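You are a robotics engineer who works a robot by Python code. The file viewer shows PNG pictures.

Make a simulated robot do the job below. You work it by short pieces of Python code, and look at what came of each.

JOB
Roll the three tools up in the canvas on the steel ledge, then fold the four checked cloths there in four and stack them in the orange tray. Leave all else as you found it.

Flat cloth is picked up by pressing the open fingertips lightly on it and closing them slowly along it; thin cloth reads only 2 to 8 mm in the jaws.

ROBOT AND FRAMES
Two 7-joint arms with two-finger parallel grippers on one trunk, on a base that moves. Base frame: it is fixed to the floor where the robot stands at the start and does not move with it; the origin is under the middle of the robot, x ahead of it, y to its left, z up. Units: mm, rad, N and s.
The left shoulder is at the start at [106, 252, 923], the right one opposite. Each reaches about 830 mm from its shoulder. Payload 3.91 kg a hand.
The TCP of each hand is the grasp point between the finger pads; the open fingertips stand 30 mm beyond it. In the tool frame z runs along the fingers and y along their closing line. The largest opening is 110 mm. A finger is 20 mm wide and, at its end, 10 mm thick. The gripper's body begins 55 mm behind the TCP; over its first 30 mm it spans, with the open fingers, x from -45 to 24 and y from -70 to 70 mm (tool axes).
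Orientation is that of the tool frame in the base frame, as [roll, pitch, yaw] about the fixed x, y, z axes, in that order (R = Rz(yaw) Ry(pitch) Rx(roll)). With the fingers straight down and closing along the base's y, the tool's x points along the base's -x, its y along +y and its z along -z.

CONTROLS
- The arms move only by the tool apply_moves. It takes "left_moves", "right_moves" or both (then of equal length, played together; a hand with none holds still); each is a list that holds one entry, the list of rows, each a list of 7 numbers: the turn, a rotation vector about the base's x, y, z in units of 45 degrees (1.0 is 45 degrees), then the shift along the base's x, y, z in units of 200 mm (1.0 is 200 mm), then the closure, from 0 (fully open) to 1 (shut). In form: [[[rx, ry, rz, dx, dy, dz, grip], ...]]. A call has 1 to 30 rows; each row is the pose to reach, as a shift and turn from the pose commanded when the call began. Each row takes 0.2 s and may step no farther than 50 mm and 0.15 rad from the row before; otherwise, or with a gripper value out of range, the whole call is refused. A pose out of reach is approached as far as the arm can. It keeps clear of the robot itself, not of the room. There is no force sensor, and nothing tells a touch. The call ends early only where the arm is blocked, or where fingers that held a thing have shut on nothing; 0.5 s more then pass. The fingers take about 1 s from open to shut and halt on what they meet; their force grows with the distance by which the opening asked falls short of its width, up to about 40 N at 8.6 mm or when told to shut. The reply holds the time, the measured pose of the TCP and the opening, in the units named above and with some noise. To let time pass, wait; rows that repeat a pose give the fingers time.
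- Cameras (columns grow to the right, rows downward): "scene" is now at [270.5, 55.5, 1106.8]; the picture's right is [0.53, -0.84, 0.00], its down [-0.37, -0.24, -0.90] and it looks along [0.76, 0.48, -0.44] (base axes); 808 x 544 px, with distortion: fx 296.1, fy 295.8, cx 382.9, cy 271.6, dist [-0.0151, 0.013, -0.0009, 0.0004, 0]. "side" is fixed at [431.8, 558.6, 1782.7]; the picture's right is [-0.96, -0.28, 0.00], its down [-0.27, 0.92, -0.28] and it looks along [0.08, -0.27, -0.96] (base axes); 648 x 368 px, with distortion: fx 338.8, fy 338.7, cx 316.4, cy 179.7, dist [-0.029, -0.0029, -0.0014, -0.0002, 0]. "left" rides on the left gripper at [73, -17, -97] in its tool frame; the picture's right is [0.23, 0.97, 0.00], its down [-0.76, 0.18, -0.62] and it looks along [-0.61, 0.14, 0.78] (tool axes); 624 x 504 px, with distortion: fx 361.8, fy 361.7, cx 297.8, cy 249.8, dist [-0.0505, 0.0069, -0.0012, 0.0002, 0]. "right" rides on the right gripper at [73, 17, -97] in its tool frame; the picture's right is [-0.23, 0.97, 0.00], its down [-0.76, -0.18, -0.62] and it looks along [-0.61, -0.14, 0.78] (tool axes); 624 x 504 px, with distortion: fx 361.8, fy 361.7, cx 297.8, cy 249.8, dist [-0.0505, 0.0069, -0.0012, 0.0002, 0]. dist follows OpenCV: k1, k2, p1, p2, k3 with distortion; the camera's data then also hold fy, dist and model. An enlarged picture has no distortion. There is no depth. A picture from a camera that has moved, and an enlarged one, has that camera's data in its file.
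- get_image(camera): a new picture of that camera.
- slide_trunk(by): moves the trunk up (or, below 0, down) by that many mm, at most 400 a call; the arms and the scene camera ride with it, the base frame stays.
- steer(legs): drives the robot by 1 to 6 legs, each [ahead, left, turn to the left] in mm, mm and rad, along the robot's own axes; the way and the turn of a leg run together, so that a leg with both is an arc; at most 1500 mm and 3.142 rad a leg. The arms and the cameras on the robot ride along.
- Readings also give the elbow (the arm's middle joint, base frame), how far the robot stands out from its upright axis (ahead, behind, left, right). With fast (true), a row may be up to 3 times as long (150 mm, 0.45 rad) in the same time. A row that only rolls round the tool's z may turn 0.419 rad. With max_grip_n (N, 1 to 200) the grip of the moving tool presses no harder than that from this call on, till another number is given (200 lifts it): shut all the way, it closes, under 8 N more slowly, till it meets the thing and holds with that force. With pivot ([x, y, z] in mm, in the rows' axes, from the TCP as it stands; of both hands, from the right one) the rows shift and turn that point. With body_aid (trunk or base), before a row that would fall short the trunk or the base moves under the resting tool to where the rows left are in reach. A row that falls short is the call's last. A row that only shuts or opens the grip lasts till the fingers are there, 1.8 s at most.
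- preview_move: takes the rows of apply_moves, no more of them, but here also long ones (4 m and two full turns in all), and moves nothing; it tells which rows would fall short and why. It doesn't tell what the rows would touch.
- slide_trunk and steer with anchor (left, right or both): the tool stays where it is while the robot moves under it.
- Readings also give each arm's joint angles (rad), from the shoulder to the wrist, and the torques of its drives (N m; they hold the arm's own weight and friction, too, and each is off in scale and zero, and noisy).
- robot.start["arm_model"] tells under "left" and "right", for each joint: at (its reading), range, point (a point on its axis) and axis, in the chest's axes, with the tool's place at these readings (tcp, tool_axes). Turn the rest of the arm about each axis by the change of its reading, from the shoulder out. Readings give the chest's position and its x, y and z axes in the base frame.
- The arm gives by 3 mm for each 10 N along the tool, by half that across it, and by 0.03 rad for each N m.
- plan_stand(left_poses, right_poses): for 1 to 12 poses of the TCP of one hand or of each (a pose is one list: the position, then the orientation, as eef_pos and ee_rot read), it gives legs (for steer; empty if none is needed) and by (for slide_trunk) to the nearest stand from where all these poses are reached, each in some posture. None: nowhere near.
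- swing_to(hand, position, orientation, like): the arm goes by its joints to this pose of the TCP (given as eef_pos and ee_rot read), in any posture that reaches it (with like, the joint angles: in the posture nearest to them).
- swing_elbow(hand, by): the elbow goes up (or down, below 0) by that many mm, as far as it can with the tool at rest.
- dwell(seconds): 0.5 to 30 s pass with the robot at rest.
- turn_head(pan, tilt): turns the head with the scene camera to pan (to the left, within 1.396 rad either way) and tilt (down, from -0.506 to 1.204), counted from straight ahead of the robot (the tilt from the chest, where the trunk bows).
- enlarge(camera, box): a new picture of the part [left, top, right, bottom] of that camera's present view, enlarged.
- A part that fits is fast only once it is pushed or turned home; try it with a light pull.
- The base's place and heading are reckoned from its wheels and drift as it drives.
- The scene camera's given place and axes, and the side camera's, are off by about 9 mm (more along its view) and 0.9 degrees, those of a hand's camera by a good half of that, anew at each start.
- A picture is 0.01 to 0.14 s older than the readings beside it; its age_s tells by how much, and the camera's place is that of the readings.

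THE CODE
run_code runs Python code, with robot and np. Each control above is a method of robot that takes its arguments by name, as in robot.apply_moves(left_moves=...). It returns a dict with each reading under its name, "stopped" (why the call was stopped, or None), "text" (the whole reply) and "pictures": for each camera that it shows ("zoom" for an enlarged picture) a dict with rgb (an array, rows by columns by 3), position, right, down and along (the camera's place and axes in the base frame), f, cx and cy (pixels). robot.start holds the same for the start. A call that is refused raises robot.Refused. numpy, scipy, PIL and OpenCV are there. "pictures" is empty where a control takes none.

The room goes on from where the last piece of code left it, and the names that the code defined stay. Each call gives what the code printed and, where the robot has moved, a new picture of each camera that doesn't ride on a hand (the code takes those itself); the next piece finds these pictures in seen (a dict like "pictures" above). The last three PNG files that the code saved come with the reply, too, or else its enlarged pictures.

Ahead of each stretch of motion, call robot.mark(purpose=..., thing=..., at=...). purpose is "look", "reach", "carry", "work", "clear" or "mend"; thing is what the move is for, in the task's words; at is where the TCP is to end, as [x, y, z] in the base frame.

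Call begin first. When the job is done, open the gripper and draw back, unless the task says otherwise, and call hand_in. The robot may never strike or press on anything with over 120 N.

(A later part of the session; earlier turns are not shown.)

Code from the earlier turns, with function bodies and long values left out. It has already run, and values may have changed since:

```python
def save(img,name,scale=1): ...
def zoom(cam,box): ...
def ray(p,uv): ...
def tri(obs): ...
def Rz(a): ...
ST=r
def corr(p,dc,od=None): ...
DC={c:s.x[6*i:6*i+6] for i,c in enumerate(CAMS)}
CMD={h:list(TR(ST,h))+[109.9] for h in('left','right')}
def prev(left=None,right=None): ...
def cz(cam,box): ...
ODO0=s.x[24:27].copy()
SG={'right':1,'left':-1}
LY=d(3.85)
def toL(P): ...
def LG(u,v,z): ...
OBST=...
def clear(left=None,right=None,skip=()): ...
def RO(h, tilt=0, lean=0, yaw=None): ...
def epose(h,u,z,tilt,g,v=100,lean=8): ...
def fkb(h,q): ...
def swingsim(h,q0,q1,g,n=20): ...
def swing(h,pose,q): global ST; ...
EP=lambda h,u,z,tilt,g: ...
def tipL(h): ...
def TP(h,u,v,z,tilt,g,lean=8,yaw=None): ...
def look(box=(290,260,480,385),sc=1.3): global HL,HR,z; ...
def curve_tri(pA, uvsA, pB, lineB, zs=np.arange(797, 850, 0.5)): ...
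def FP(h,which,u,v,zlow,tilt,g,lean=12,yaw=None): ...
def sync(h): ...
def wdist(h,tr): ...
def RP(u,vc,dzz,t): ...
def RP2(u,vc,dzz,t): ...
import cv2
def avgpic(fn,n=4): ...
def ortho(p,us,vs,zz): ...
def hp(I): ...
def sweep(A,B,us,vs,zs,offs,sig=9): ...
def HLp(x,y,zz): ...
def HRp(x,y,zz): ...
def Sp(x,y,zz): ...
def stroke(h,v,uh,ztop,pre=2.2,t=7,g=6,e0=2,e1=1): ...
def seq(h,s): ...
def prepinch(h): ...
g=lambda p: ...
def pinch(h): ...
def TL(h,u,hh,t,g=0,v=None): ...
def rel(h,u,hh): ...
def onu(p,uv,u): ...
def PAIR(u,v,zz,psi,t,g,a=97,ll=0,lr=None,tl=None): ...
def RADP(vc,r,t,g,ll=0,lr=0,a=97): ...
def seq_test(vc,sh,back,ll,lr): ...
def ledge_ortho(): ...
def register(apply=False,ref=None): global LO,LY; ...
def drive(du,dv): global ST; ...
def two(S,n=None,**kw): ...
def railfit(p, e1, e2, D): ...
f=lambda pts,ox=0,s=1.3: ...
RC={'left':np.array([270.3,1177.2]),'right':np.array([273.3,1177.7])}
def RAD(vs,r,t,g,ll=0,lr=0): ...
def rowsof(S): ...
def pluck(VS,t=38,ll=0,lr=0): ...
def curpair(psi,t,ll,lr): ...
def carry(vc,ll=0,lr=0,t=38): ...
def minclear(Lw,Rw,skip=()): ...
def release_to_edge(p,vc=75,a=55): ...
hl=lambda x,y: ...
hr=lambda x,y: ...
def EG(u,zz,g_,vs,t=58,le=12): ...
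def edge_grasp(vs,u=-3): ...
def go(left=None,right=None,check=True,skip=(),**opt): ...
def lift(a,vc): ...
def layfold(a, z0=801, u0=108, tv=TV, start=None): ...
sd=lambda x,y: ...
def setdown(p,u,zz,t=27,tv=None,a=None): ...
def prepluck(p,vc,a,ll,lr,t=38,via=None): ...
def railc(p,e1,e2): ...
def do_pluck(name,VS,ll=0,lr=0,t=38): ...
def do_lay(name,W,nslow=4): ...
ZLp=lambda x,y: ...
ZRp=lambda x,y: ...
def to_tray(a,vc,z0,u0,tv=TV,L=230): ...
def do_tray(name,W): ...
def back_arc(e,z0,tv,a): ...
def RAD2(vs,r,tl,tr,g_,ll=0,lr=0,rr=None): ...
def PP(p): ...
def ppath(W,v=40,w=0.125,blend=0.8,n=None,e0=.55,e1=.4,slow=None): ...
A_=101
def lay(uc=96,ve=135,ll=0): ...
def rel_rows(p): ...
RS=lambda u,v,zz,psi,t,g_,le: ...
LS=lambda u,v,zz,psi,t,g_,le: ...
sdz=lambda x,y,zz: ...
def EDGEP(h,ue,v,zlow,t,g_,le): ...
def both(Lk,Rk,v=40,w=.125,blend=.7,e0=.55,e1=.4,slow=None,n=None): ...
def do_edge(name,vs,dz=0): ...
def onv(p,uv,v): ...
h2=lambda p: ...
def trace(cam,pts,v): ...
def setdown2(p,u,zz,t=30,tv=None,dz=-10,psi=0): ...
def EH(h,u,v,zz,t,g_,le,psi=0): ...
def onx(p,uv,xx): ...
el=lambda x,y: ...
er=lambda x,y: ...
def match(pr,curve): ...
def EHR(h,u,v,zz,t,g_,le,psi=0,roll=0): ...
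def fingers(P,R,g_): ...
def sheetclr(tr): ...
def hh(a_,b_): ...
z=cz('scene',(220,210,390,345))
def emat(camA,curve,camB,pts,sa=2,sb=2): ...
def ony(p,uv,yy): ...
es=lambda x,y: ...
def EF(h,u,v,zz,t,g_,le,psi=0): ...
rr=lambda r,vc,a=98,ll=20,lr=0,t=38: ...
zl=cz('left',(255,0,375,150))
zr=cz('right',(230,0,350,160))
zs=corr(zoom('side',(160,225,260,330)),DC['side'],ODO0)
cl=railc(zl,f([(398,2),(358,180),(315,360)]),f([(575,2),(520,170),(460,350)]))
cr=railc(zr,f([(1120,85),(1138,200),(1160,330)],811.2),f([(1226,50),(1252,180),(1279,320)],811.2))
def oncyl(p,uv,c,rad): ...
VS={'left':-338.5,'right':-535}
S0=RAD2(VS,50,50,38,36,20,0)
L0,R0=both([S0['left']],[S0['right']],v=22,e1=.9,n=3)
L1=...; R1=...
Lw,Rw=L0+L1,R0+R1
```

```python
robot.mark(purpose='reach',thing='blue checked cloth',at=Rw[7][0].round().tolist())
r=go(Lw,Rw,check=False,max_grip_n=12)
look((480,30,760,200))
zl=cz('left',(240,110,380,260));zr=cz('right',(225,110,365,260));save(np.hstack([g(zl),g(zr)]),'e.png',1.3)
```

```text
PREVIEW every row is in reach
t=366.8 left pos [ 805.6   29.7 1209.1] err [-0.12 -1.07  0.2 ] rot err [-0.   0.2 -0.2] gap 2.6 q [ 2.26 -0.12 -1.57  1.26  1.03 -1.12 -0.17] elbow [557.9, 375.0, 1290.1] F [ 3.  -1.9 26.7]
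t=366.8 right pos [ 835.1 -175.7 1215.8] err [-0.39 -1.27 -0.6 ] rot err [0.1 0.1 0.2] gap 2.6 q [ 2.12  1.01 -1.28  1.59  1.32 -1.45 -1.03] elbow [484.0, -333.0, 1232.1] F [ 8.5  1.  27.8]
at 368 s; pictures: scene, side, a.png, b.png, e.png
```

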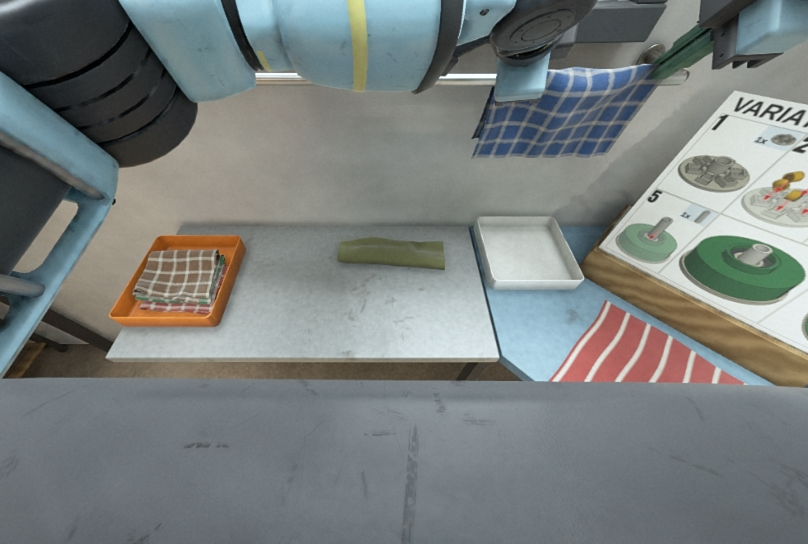

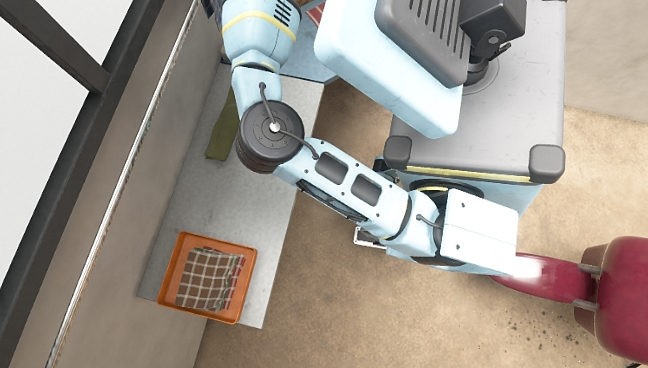

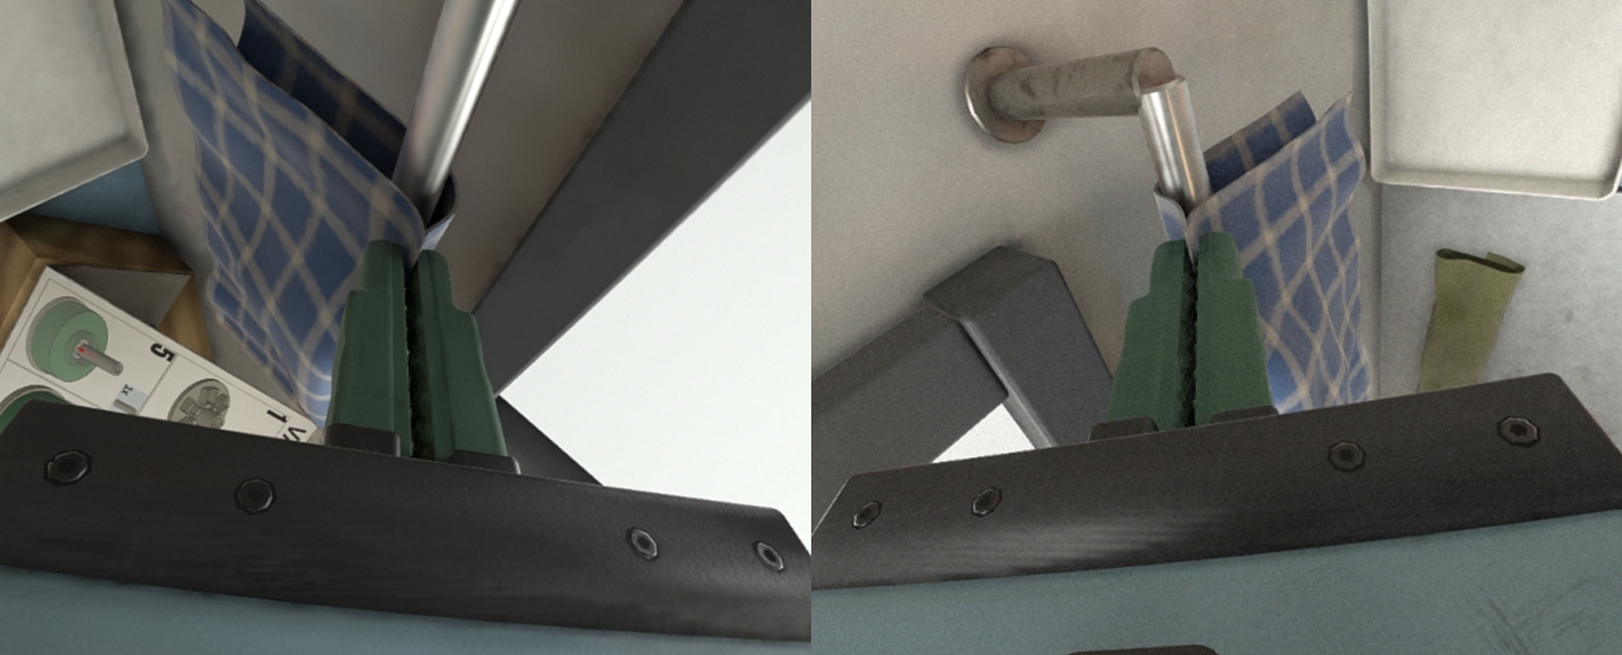

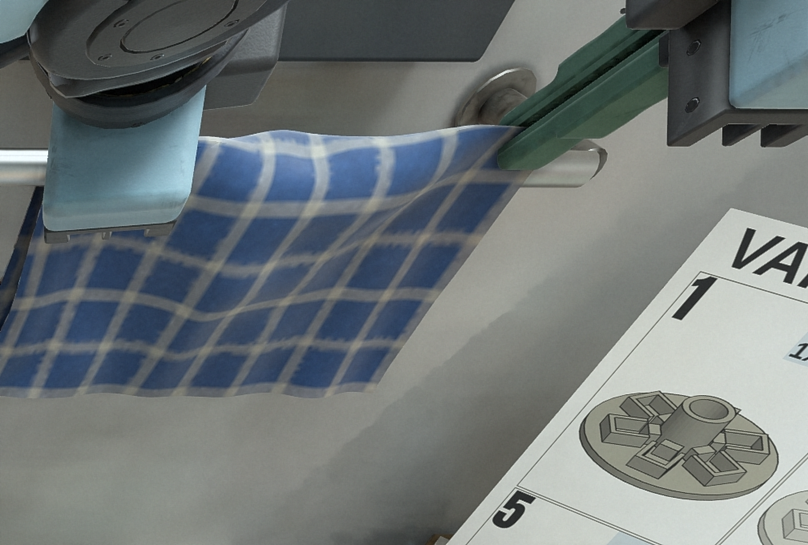

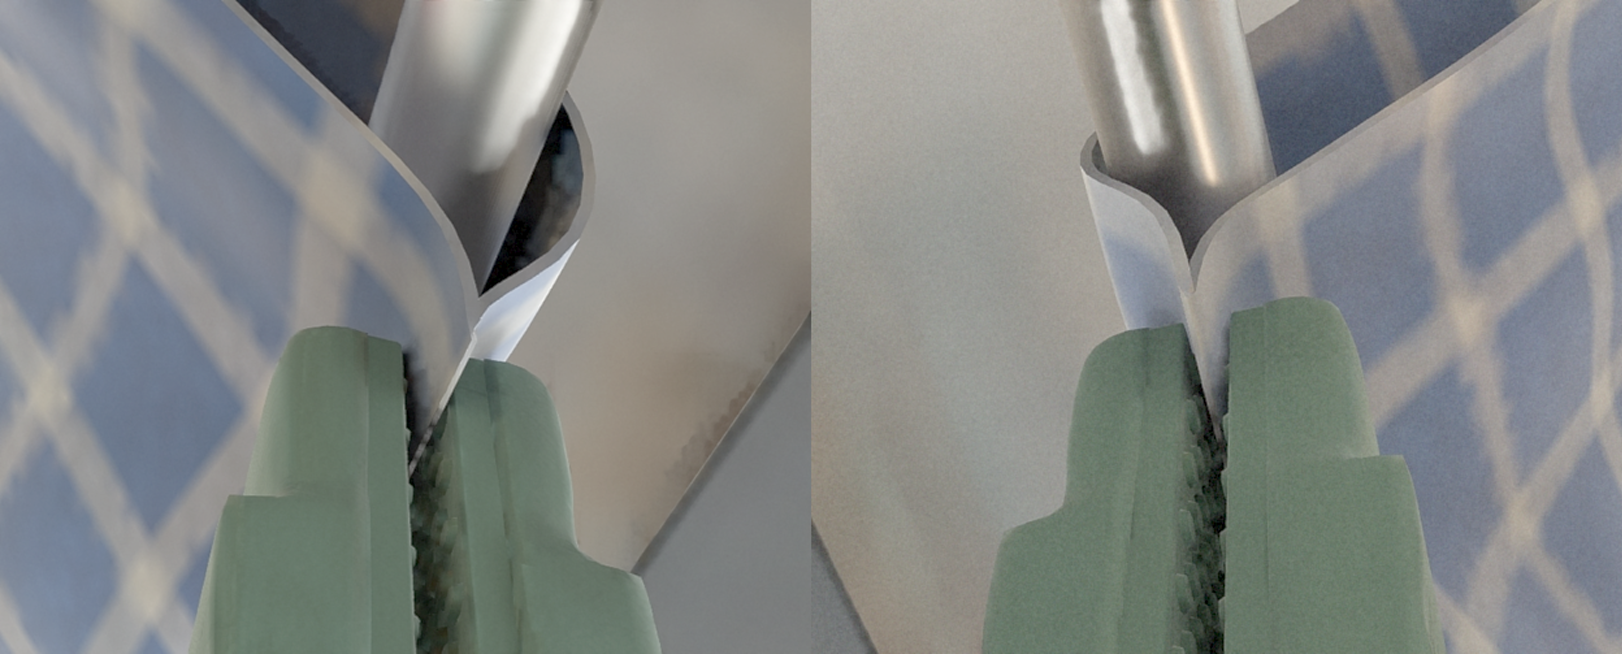

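```python
a_,b_=tipL('left'),tipL('right');print(a_,b_)
OBST.pop('blue',None)
Lk=[];Rk=[]
for p in ([222,-437,1212,0,44,0,99,20,0,-8,0],[120,-392,1200,3,25,0,A_,17,0,0,0],[62,-317,1090,32,4,0,A_,12,-4]):
    q=PP(p);Lk.append(q['left']);Rk.append(q['right'])
Lw,Rw=both(Lk,Rk,v=38,blend=.8);print(len(Lw),wdist('left',Lw),wdist('right',Rw))
print([round(float(np.linalg.norm(l[0]+30*l[1][:,2]-r_[0]-30*r_[1][:,2]))) for l,r_ in zip(Lw,Rw)])
if minclear(Lw,Rw)>3:
    robot.mark(purpose='carry',thing='blue checked cloth',at=Rw[-1][0].round().tolist())
    r=go(Lw,Rw,check=False)
    if r is not None and not r['stopped'] and all(1.8<r[h+'_finger_gap']<5 for h in SG):
        robot.mark(purpose='carry',thing='blue checked cloth',at=(CMD['right'][0]+LG(0,268,0)-LG(0,0,0)).round().tolist())
        r=drive(-1,268)
        B=register(False)
look((300,150,620,380))
```

```text
[ 249.63 -338.5  1191.94] [ 261.19 -535.   1192.76]
11 [554. 552. 539. 524. 510. 493. 478. 463. 447. 435. 429.] [484. 467. 449. 431. 418. 415. 415. 416. 419. 422. 425.]
[197, 198, 200, 201, 200, 197, 196, 196, 197, 200, 202]
clearance: {'hh': (113.4, 8)}
PREVIEW every row is in reach
t=371.2 left pos [ 575.3  114.9 1119.6] err [-0.33 -1.37  0.33] rot err [ 0.  -0.  -0.1] gap 2.6 q [ 2.17  0.09 -1.42  1.87  1.64 -1.57  0.79] elbow [567.0, 445.0, 1269.3] F [ 2.4 -0.1 32.2]
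t=371.2 right pos [ 696.5  -52.  1120. ] err [-0.09 -1.34  0.15] rot err [ 0.2 -0.1  0.2] gap 2.6 q [ 2.08  0.88 -1.38  1.89  1.66 -1.79 -1.12] elbow [518.0, -300.9, 1227.0] F [-0.1  1.2 33.2]
None [185.1, 431.0, 0.053] [[-364.6  113.7    0. ]]
shift u,v [-2.02 -6.46] yaw deg -0.13 n 169 171 rms 0.21 span [  43. -349.] [295. 157.]
at 376 s; pictures: scene, side, a.png, b.png
```

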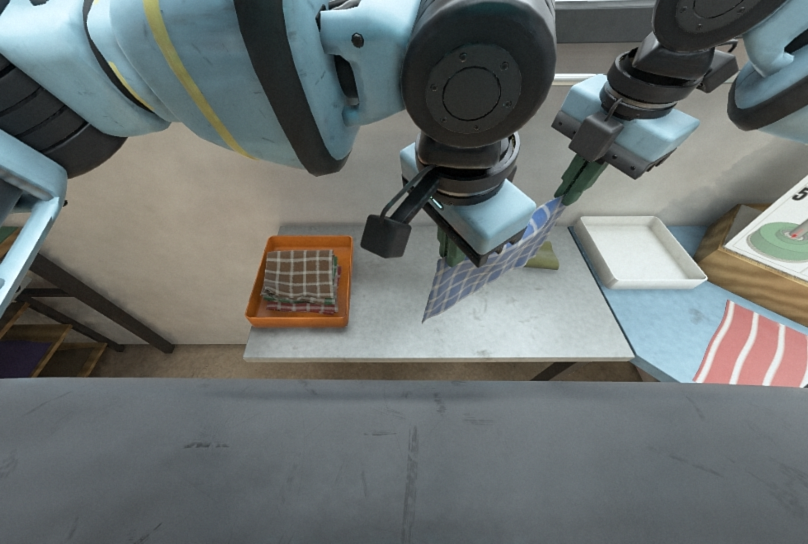

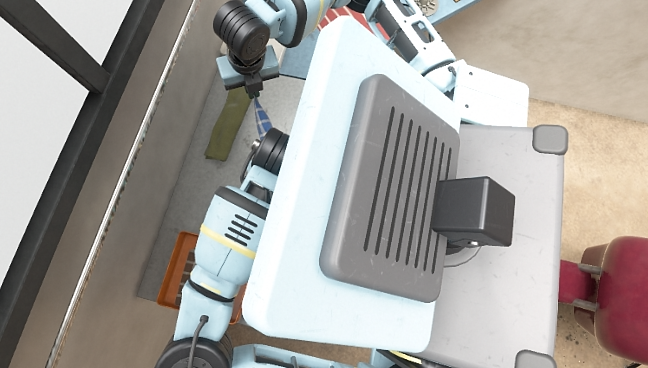

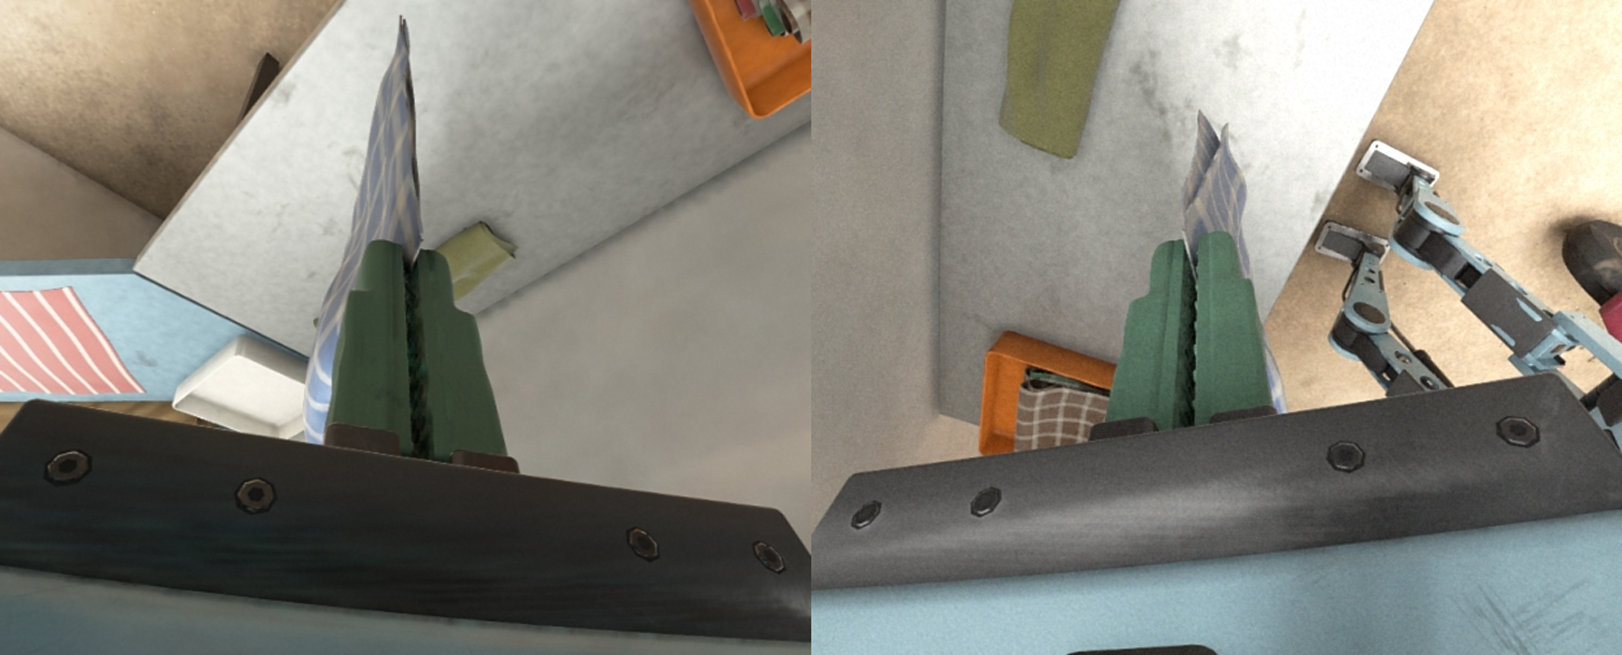

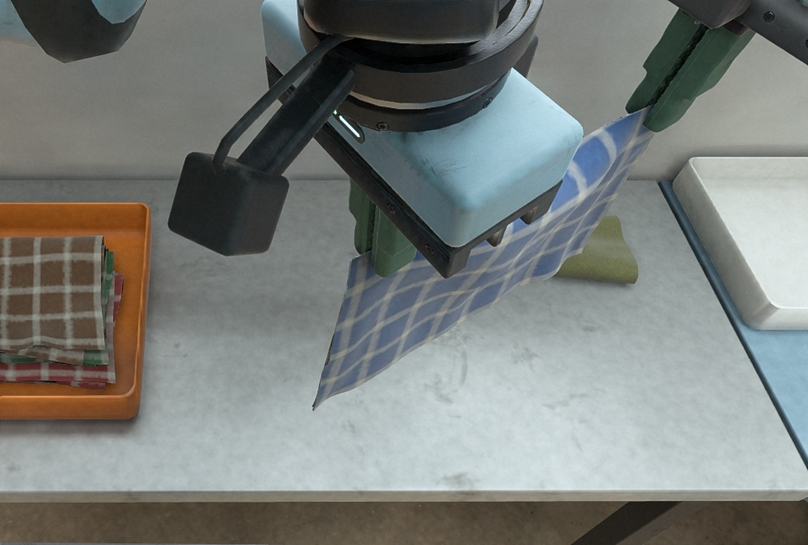

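```python
B=register(True)
c0=curpair(32,4,12,-4);print(np.round(c0,1),toL([*ST['robot x, y, heading'][:2],0]).round(1))
W=[c0,[61,-28,998,66,-12,0,A_,10,-11],[77,-18,968,83,-18,0,A_,9,-11],[96,-12,958,90,-20,0,A_,8,-9]]+lay(97,135,8)
Lw,Rw=ppath(W,slow=[1,1,1]+[1.45]*4);print(wdist('left',Lw),wdist('right',Rw))
r=do_lay('blue checked cloth',W)
look((300,220,520,380))
```

```text
shift u,v [-1.88 -6.27] yaw deg -0.13 n 173 174 rms 0.22 span [  43. -349.] [313. 157.]
[  61.6  -54.4 1090.1   32.     4.     0.   100.9   12.    -4. ] [[-362.9  119.1    0. ]]
[426. 420. 414. 408. 401. 397. 396. 398. 403. 402. 391. 380. 371. 365.
 360. 358. 357. 355.] [430. 439. 447. 454. 460. 466. 476. 487. 503. 520. 531. 542. 555. 569.
 583. 597. 610. 616.]
18
clearance: {('right', 'fing', 'ledge'): (9.2, 17), ('right', 'fing', 'trayR'): (13.3, 17), ('right', 'cam', 'rail'): (18.6, 6), ('left', 'fing', 'ledge'): (11.6, 17), 'hh': (88.0, 17)}
PREVIEW every row is in reach
t=379.5 left pos [536.3 483.8 838.9] err [-0.93  1.33 -0.24] rot err [-0.1 -0.1 -0. ] gap 2.6 q [ 1.63  0.58 -1.85  2.16  0.86 -0.97  1.81] elbow [494.0, 857.1, 1088.2] F [ 4.7  7.  26.7]
t=379.5 right pos [737.  497.3 839.1] err [-0.24  1.62  0.2 ] rot err [-0.1  0.1 -0.2] gap 2.6 q [ 1.68 -0.28 -1.82  0.76  1.16 -1.56 -2.05] elbow [544.9, 318.0, 1101.1] F [-2.4 -2.6 43.6]
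at 380 s; pictures: scene, side, a.png, b.png
```

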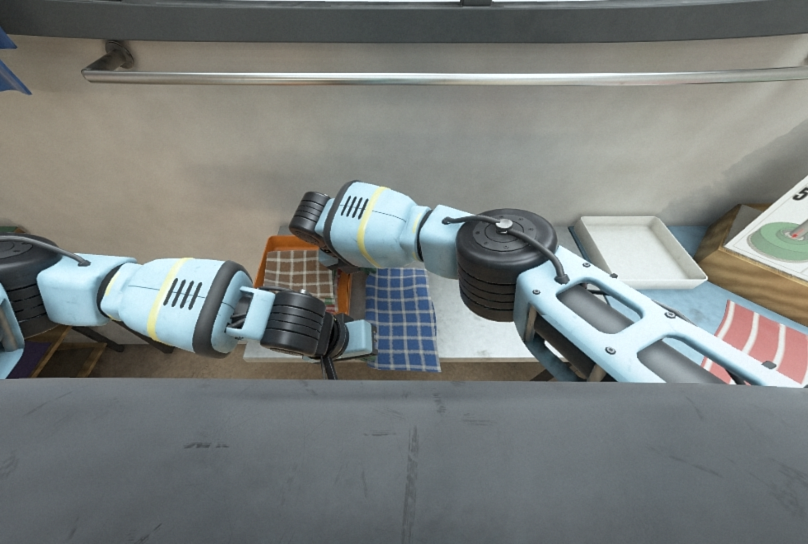

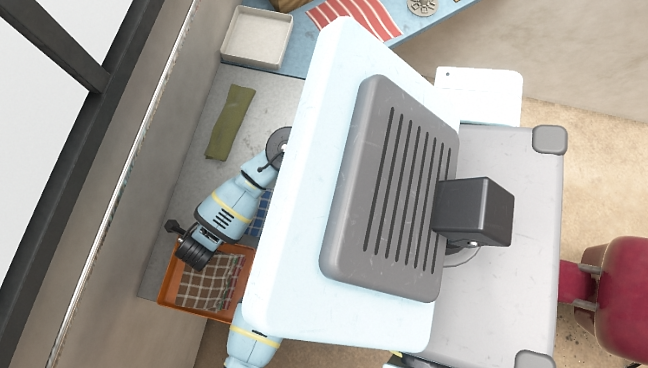

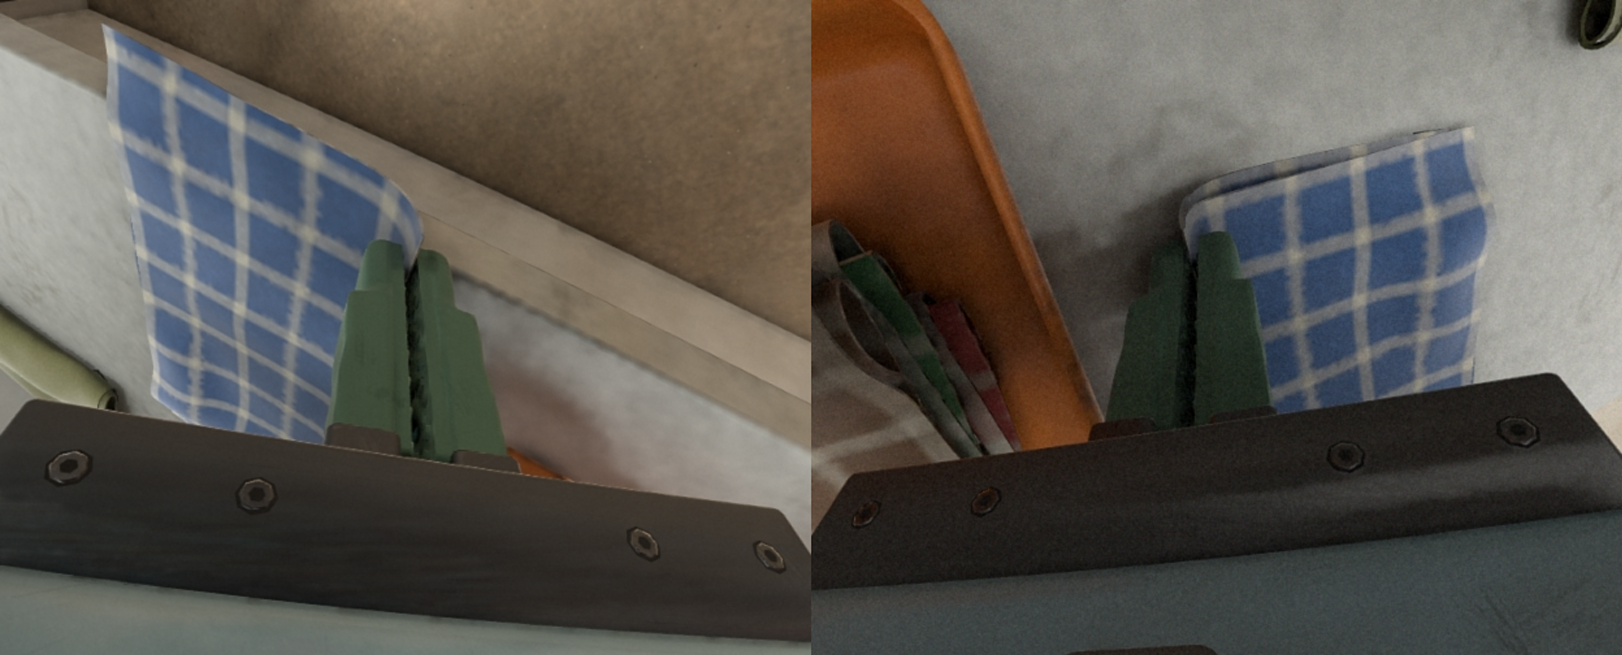

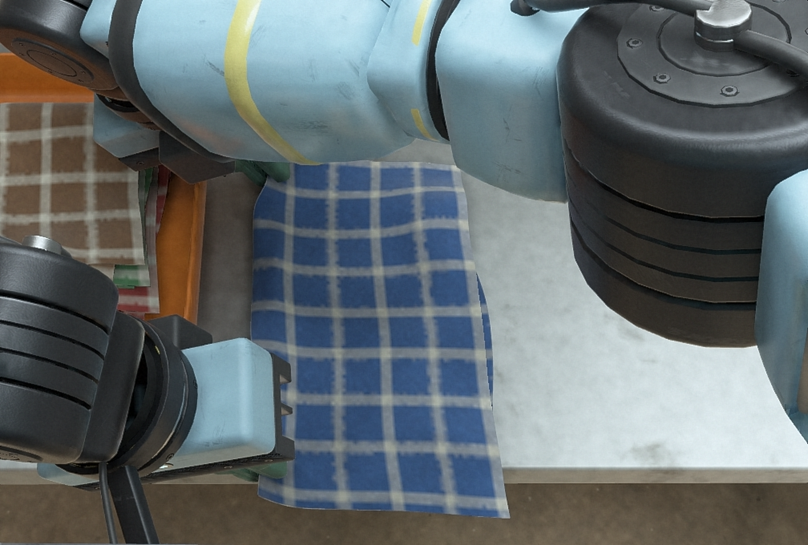

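```python
x,e=tri([hl(103,25),(z,(510,518))]);print('near right',toL(x)[0].round(1),e)
x,e=tri([hr(1473,127),(z,(459,168))]);print('far right',toL(x)[0].round(1),e)
print(Sp(260,497,808),Sp(290,507,799),Sp(400,512,795),'ledge edge',Sp(600,467,797),Sp(200,467,797))
zl=cz('left',(60,0,340,200));save(g(zl),'c.png',1.8)
```

```text
near right [-27.   -1.3 788.7] [0.262079243569635, 0.2620792435696683]
far right [210.6   6.6 799.6] [0.291119297519111, 0.29111929751927046]
[-22. 138. 808.] [-24. 122. 799.] [-26.  61. 795.] ledge edge [ -1. -55. 797.] [ -0. 173. 797.]
at 380 s; pictures: c.png
```

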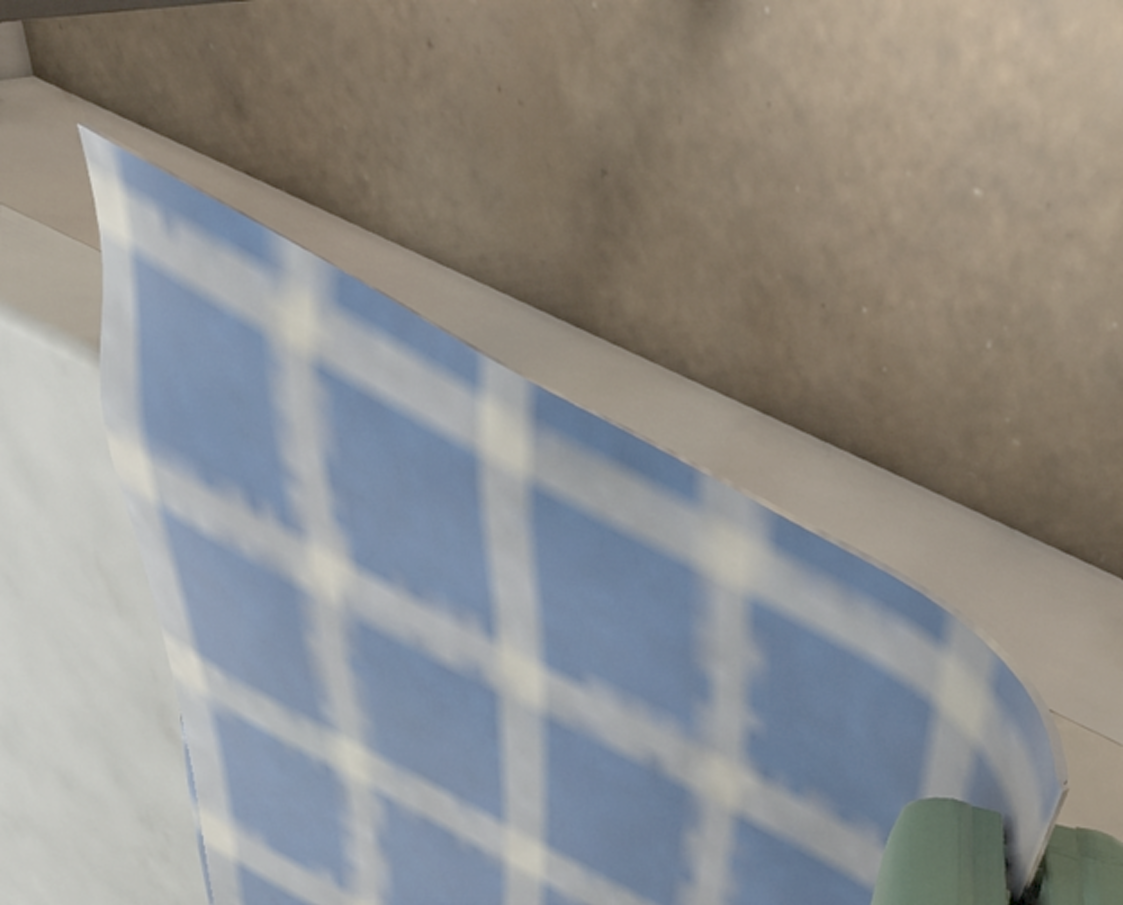

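```python
Lw,Rw=release_to_edge(W[-1],vc=73)
print(len(Lw),wdist('left',Lw),wdist('right',Rw))
if minclear(Lw,Rw)>5:
    robot.mark(purpose='reach',thing='blue checked cloth',at=Rw[-1][0].round().tolist())
    r=go(Lw,Rw,check=False)
look((300,220,520,380))
zl=cz('left',(230,120,380,330));zr=cz('right',(210,110,380,340));save(np.hstack([g(zl),g(zr)]),'e.png',1.3)
```

```text
21 [354. 347. 353. 360. 362. 361. 359. 357. 352. 348. 343. 338. 332. 327.
 322. 318. 316. 319. 328. 339. 345.] [615. 607. 595. 580. 563. 543. 521. 497. 470. 442. 412. 382. 352. 325.
 302. 283. 270. 269. 280. 296. 305.]
clearance: {('right', 'fing', 'ledge'): (8.9, 0), ('right', 'fing', 'trayR'): (6.5, 0), ('left', 'fing', 'ledge'): (11.3, 0), 'hh': (50.4, 20)}
PREVIEW every row is in reach
t=384.2 left pos [483.4 467.9 819. ] err [-0.09  1.88  0.45] rot err [ 0.  -0.  -0.1] gap 41.2 q [ 1.73 -0.19 -2.56  2.2   0.18 -1.9   1.14] elbow [541.0, 623.0, 1096.9] F [-0.3  7.3 39.7]
t=384.2 right pos [491.6 344.9 819. ] err [-0.02  1.08  0.45] rot err [-0.1 -0.2 -0.1] gap 40.6 q [ 0.82  0.72 -1.7   2.34 -0.67 -1.45  0.04] elbow [376.0, -10.1, 944.0] F [ -2.8 -11.   22.8]
at 384 s; pictures: scene, side, a.png, b.png, e.png
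```

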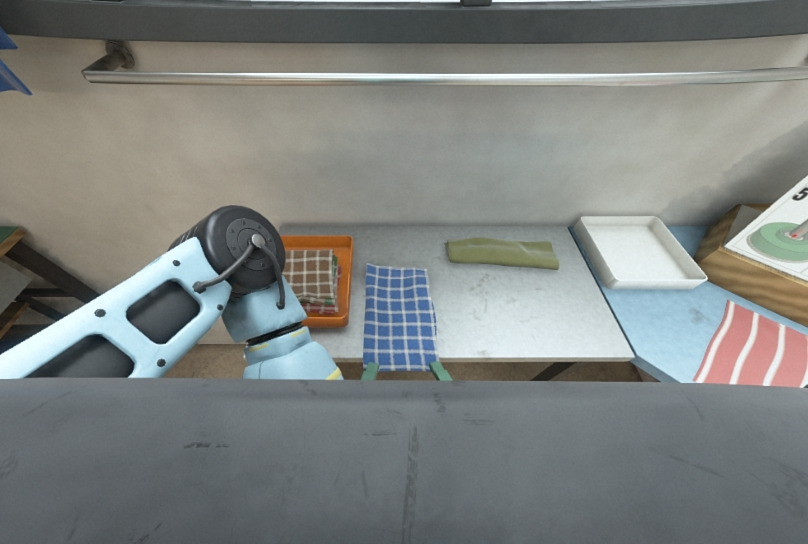

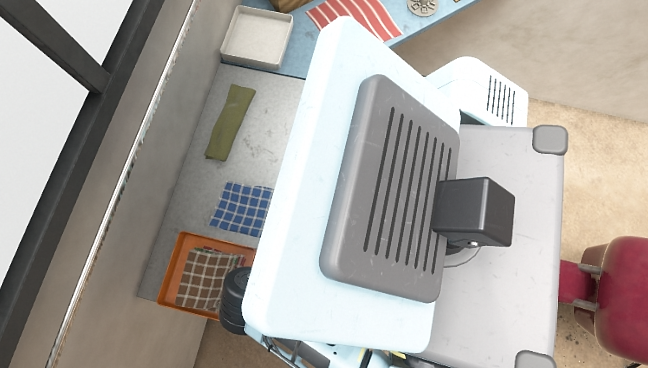

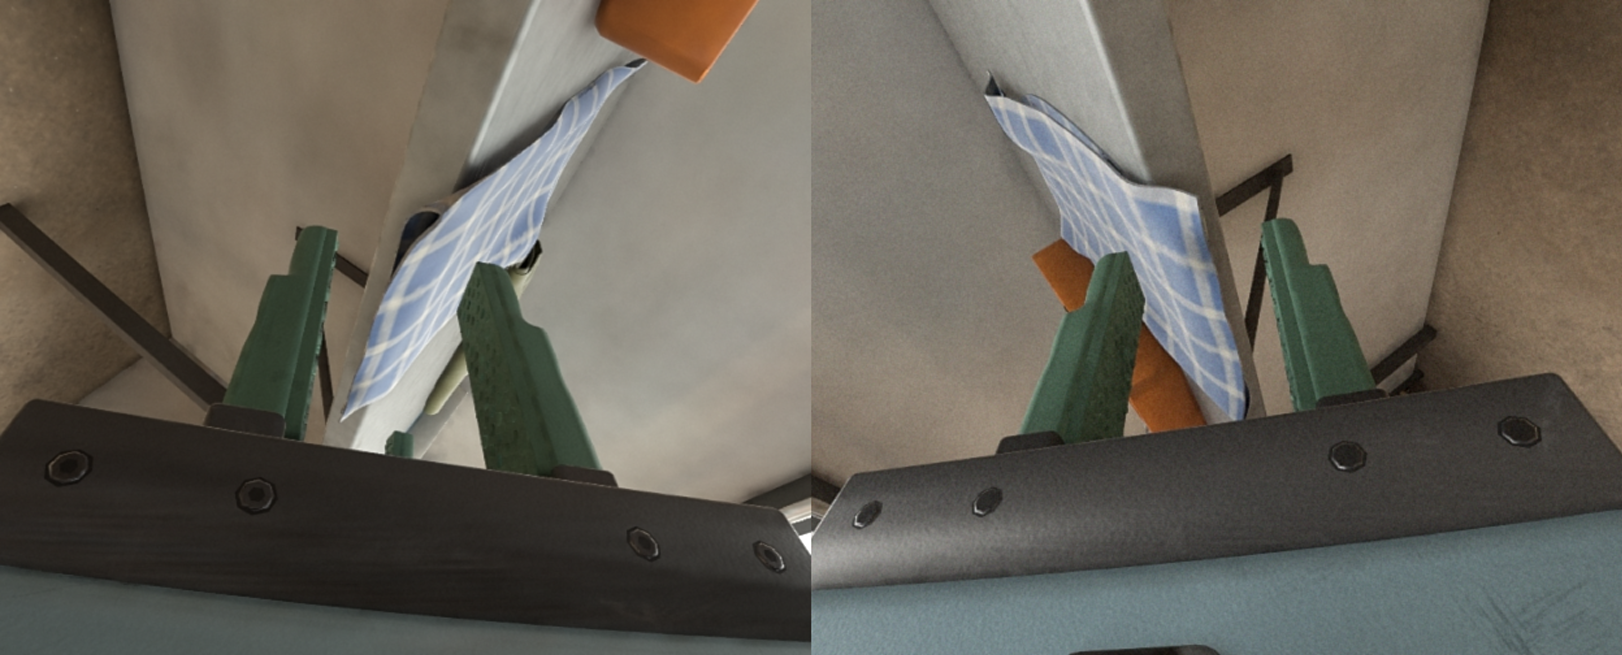

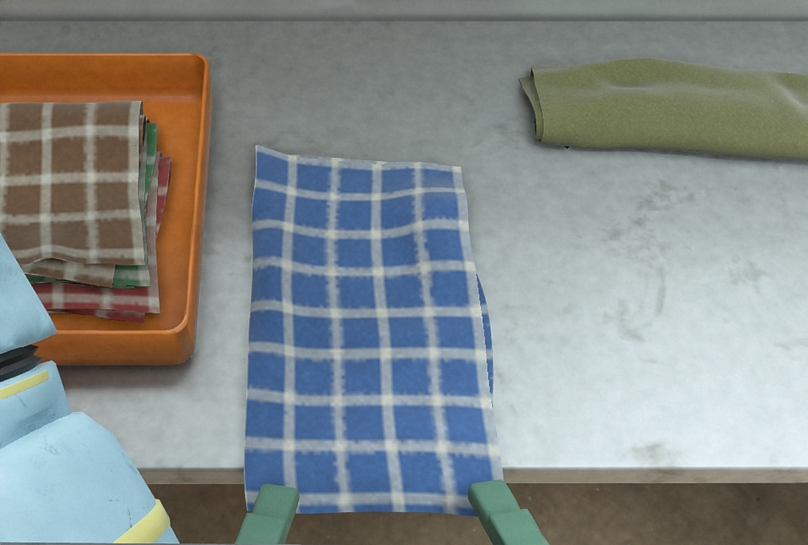

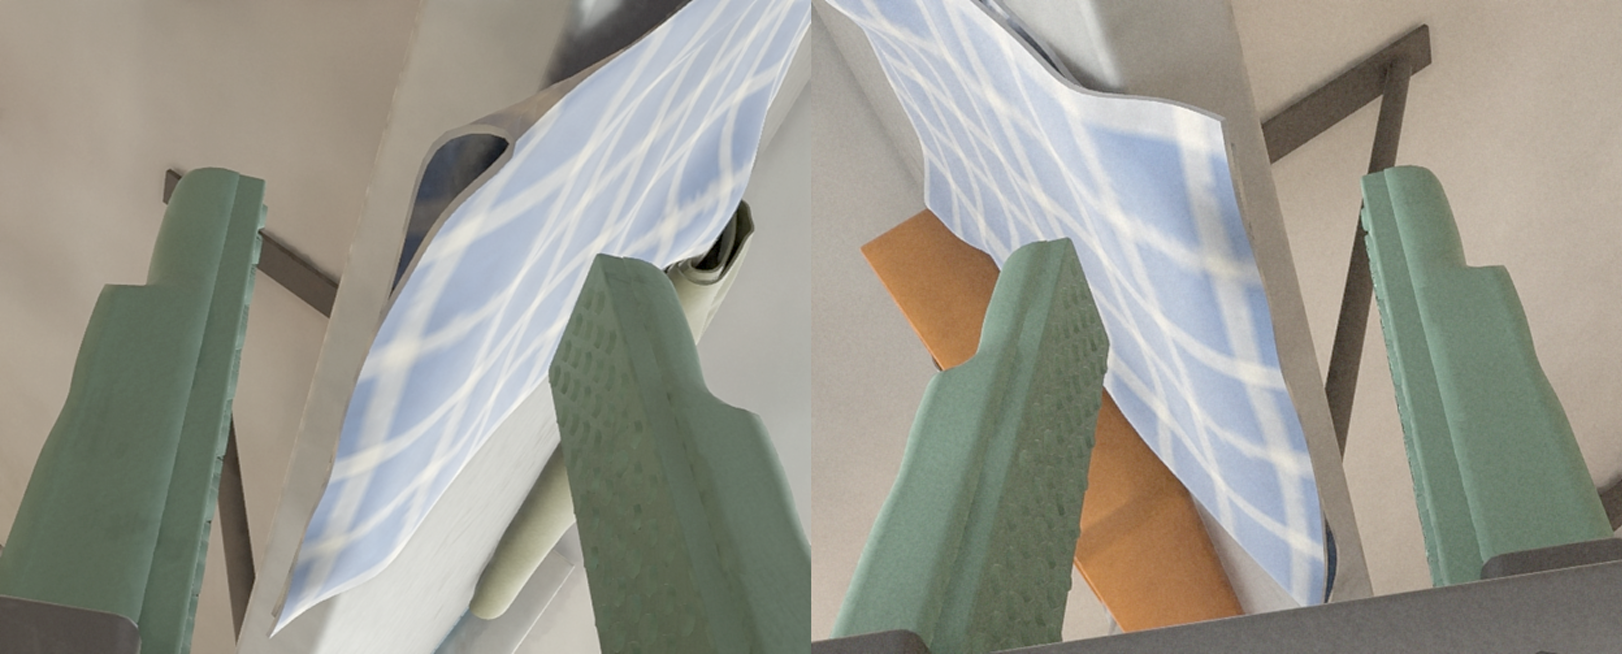

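```python
el=lambda x,y:(zl,(x/1.3,y/1.3));er=lambda x,y:(zr,((x-811.2)/1.3,y/1.3))
for nm,a_,b_ in (('L top',(508,143),(1320,604)),('R top',(270,637),(1222,121))):
    x,e=tri([el(*a_),er(*b_)]);print(nm,toL(x)[0].round(1),np.round(e,1))
print('tube bottom',onu(zl,(425/1.3,165/1.3),-22).round(0),onu(zl,(390/1.3,290/1.3),-25).round(0))
zr2=cz('right',(290,125,340,215));save(g(zr2),'c.png',1.5)
print('far L',Sp(256,146,803),'far R',Sp(461,167,800))
x,e=tri([hr(986,95),(z,(461,167))]);print('far right top',toL(x)[0].round(1),e)
```

```text
L top [-23.7 144.6 802.1] [0.9 0.9]
R top [-26.9   2.2 794.5] [1. 1.]
tube bottom [-22. 133. 793.] [-25. 113. 795.]
far L [228. 148. 803.] far R [211.   5. 800.]
far right top [198.1  12.5 813.5] [4.874953925749091, 4.87495392574908]
at 384 s; pictures: c.png
```

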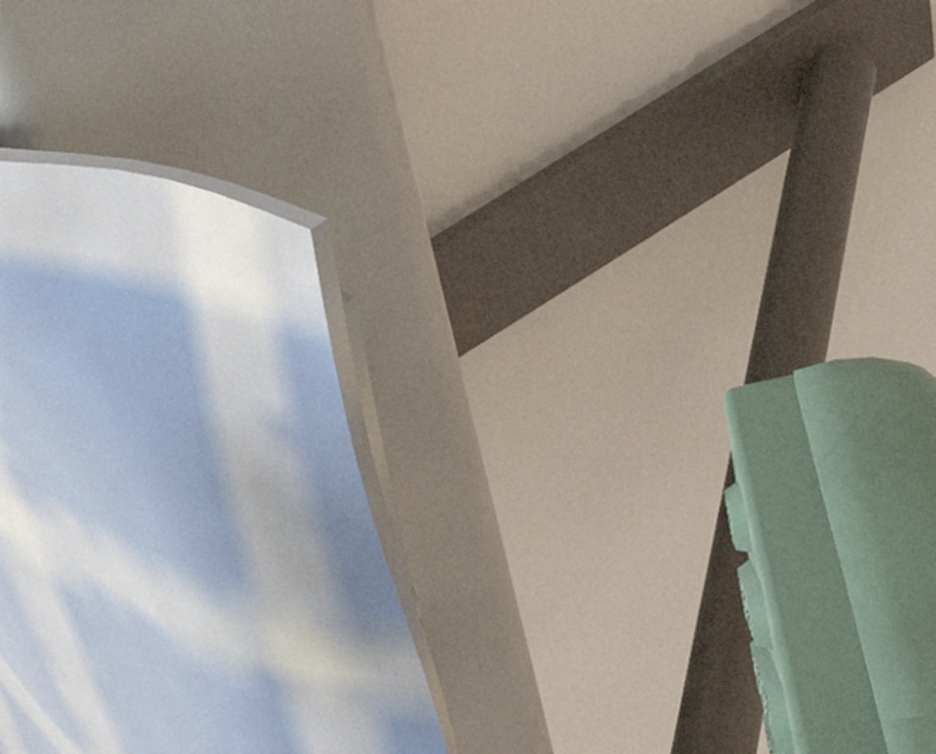

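```python
seq=((-33,781,46),(-18,779,46),(-10,783,42),(-8.5,792,30),(-8,798,15),(-8.5,802,0),(-8.5,802.5,0))
Lw=[EH('left',u+(2.5 if i>2 else 1),125,zz+1,58,g_,12) for i,(u,zz,g_) in enumerate(seq)]
Rw=[EH('right',u,24,zz,58,g_,12) for u,zz,g_ in seq]
robot.mark(purpose='reach',thing='blue checked cloth',at=Rw[-1][0].round().tolist())
r=go(Lw,Rw,max_grip_n=200)
zl=cz('left',(230,120,380,330));zr=cz('right',(210,110,380,340));save(np.hstack([g(zl),g(zr)]),'e.png',1.3)
zb=cz('scene',(350,320,460,385));save(zb['rgb'],'c.png')
zs=corr(zoom('side',(160,225,260,330)),DC['side'],ODO0);z=cz('scene',(235,225,370,335))
save(np.hstack([cv2.resize(zs['rgb'],None,fx=1.48,fy=1.48)[:544],z['rgb'][:544]]),'d.png',1)
```

```text
clearance: {('right', 'fing', 'ledge'): (6.2, 4), ('left', 'fing', 'ledge'): (3.8, 4), 'hh': (41.5, 0)}
PREVIEW every row is in reach
t=386.0 left pos [516.  465.7 821.4] err [0.38 0.55 2.35] rot err [-0.1 -0.4 -0.1] gap 2.6 q [ 1.64  0.04 -2.4   2.16 -0.02 -1.81  0.85] elbow [535.9, 695.9, 1068.0] F [-0.6  5.5 27.2]
t=386.0 right pos [521.3 353.6 820.1] err [0.64 1.84 2.05] rot err [ 0.1 -0.3  0. ] gap 2.6 q [ 0.87  0.7  -1.66  2.3  -0.58 -1.41  0.04] elbow [391.0, -2.8, 946.8] F [-1.5 -7.5 16.2]
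at 386 s; pictures: scene, side, e.png, c.png, d.png
```

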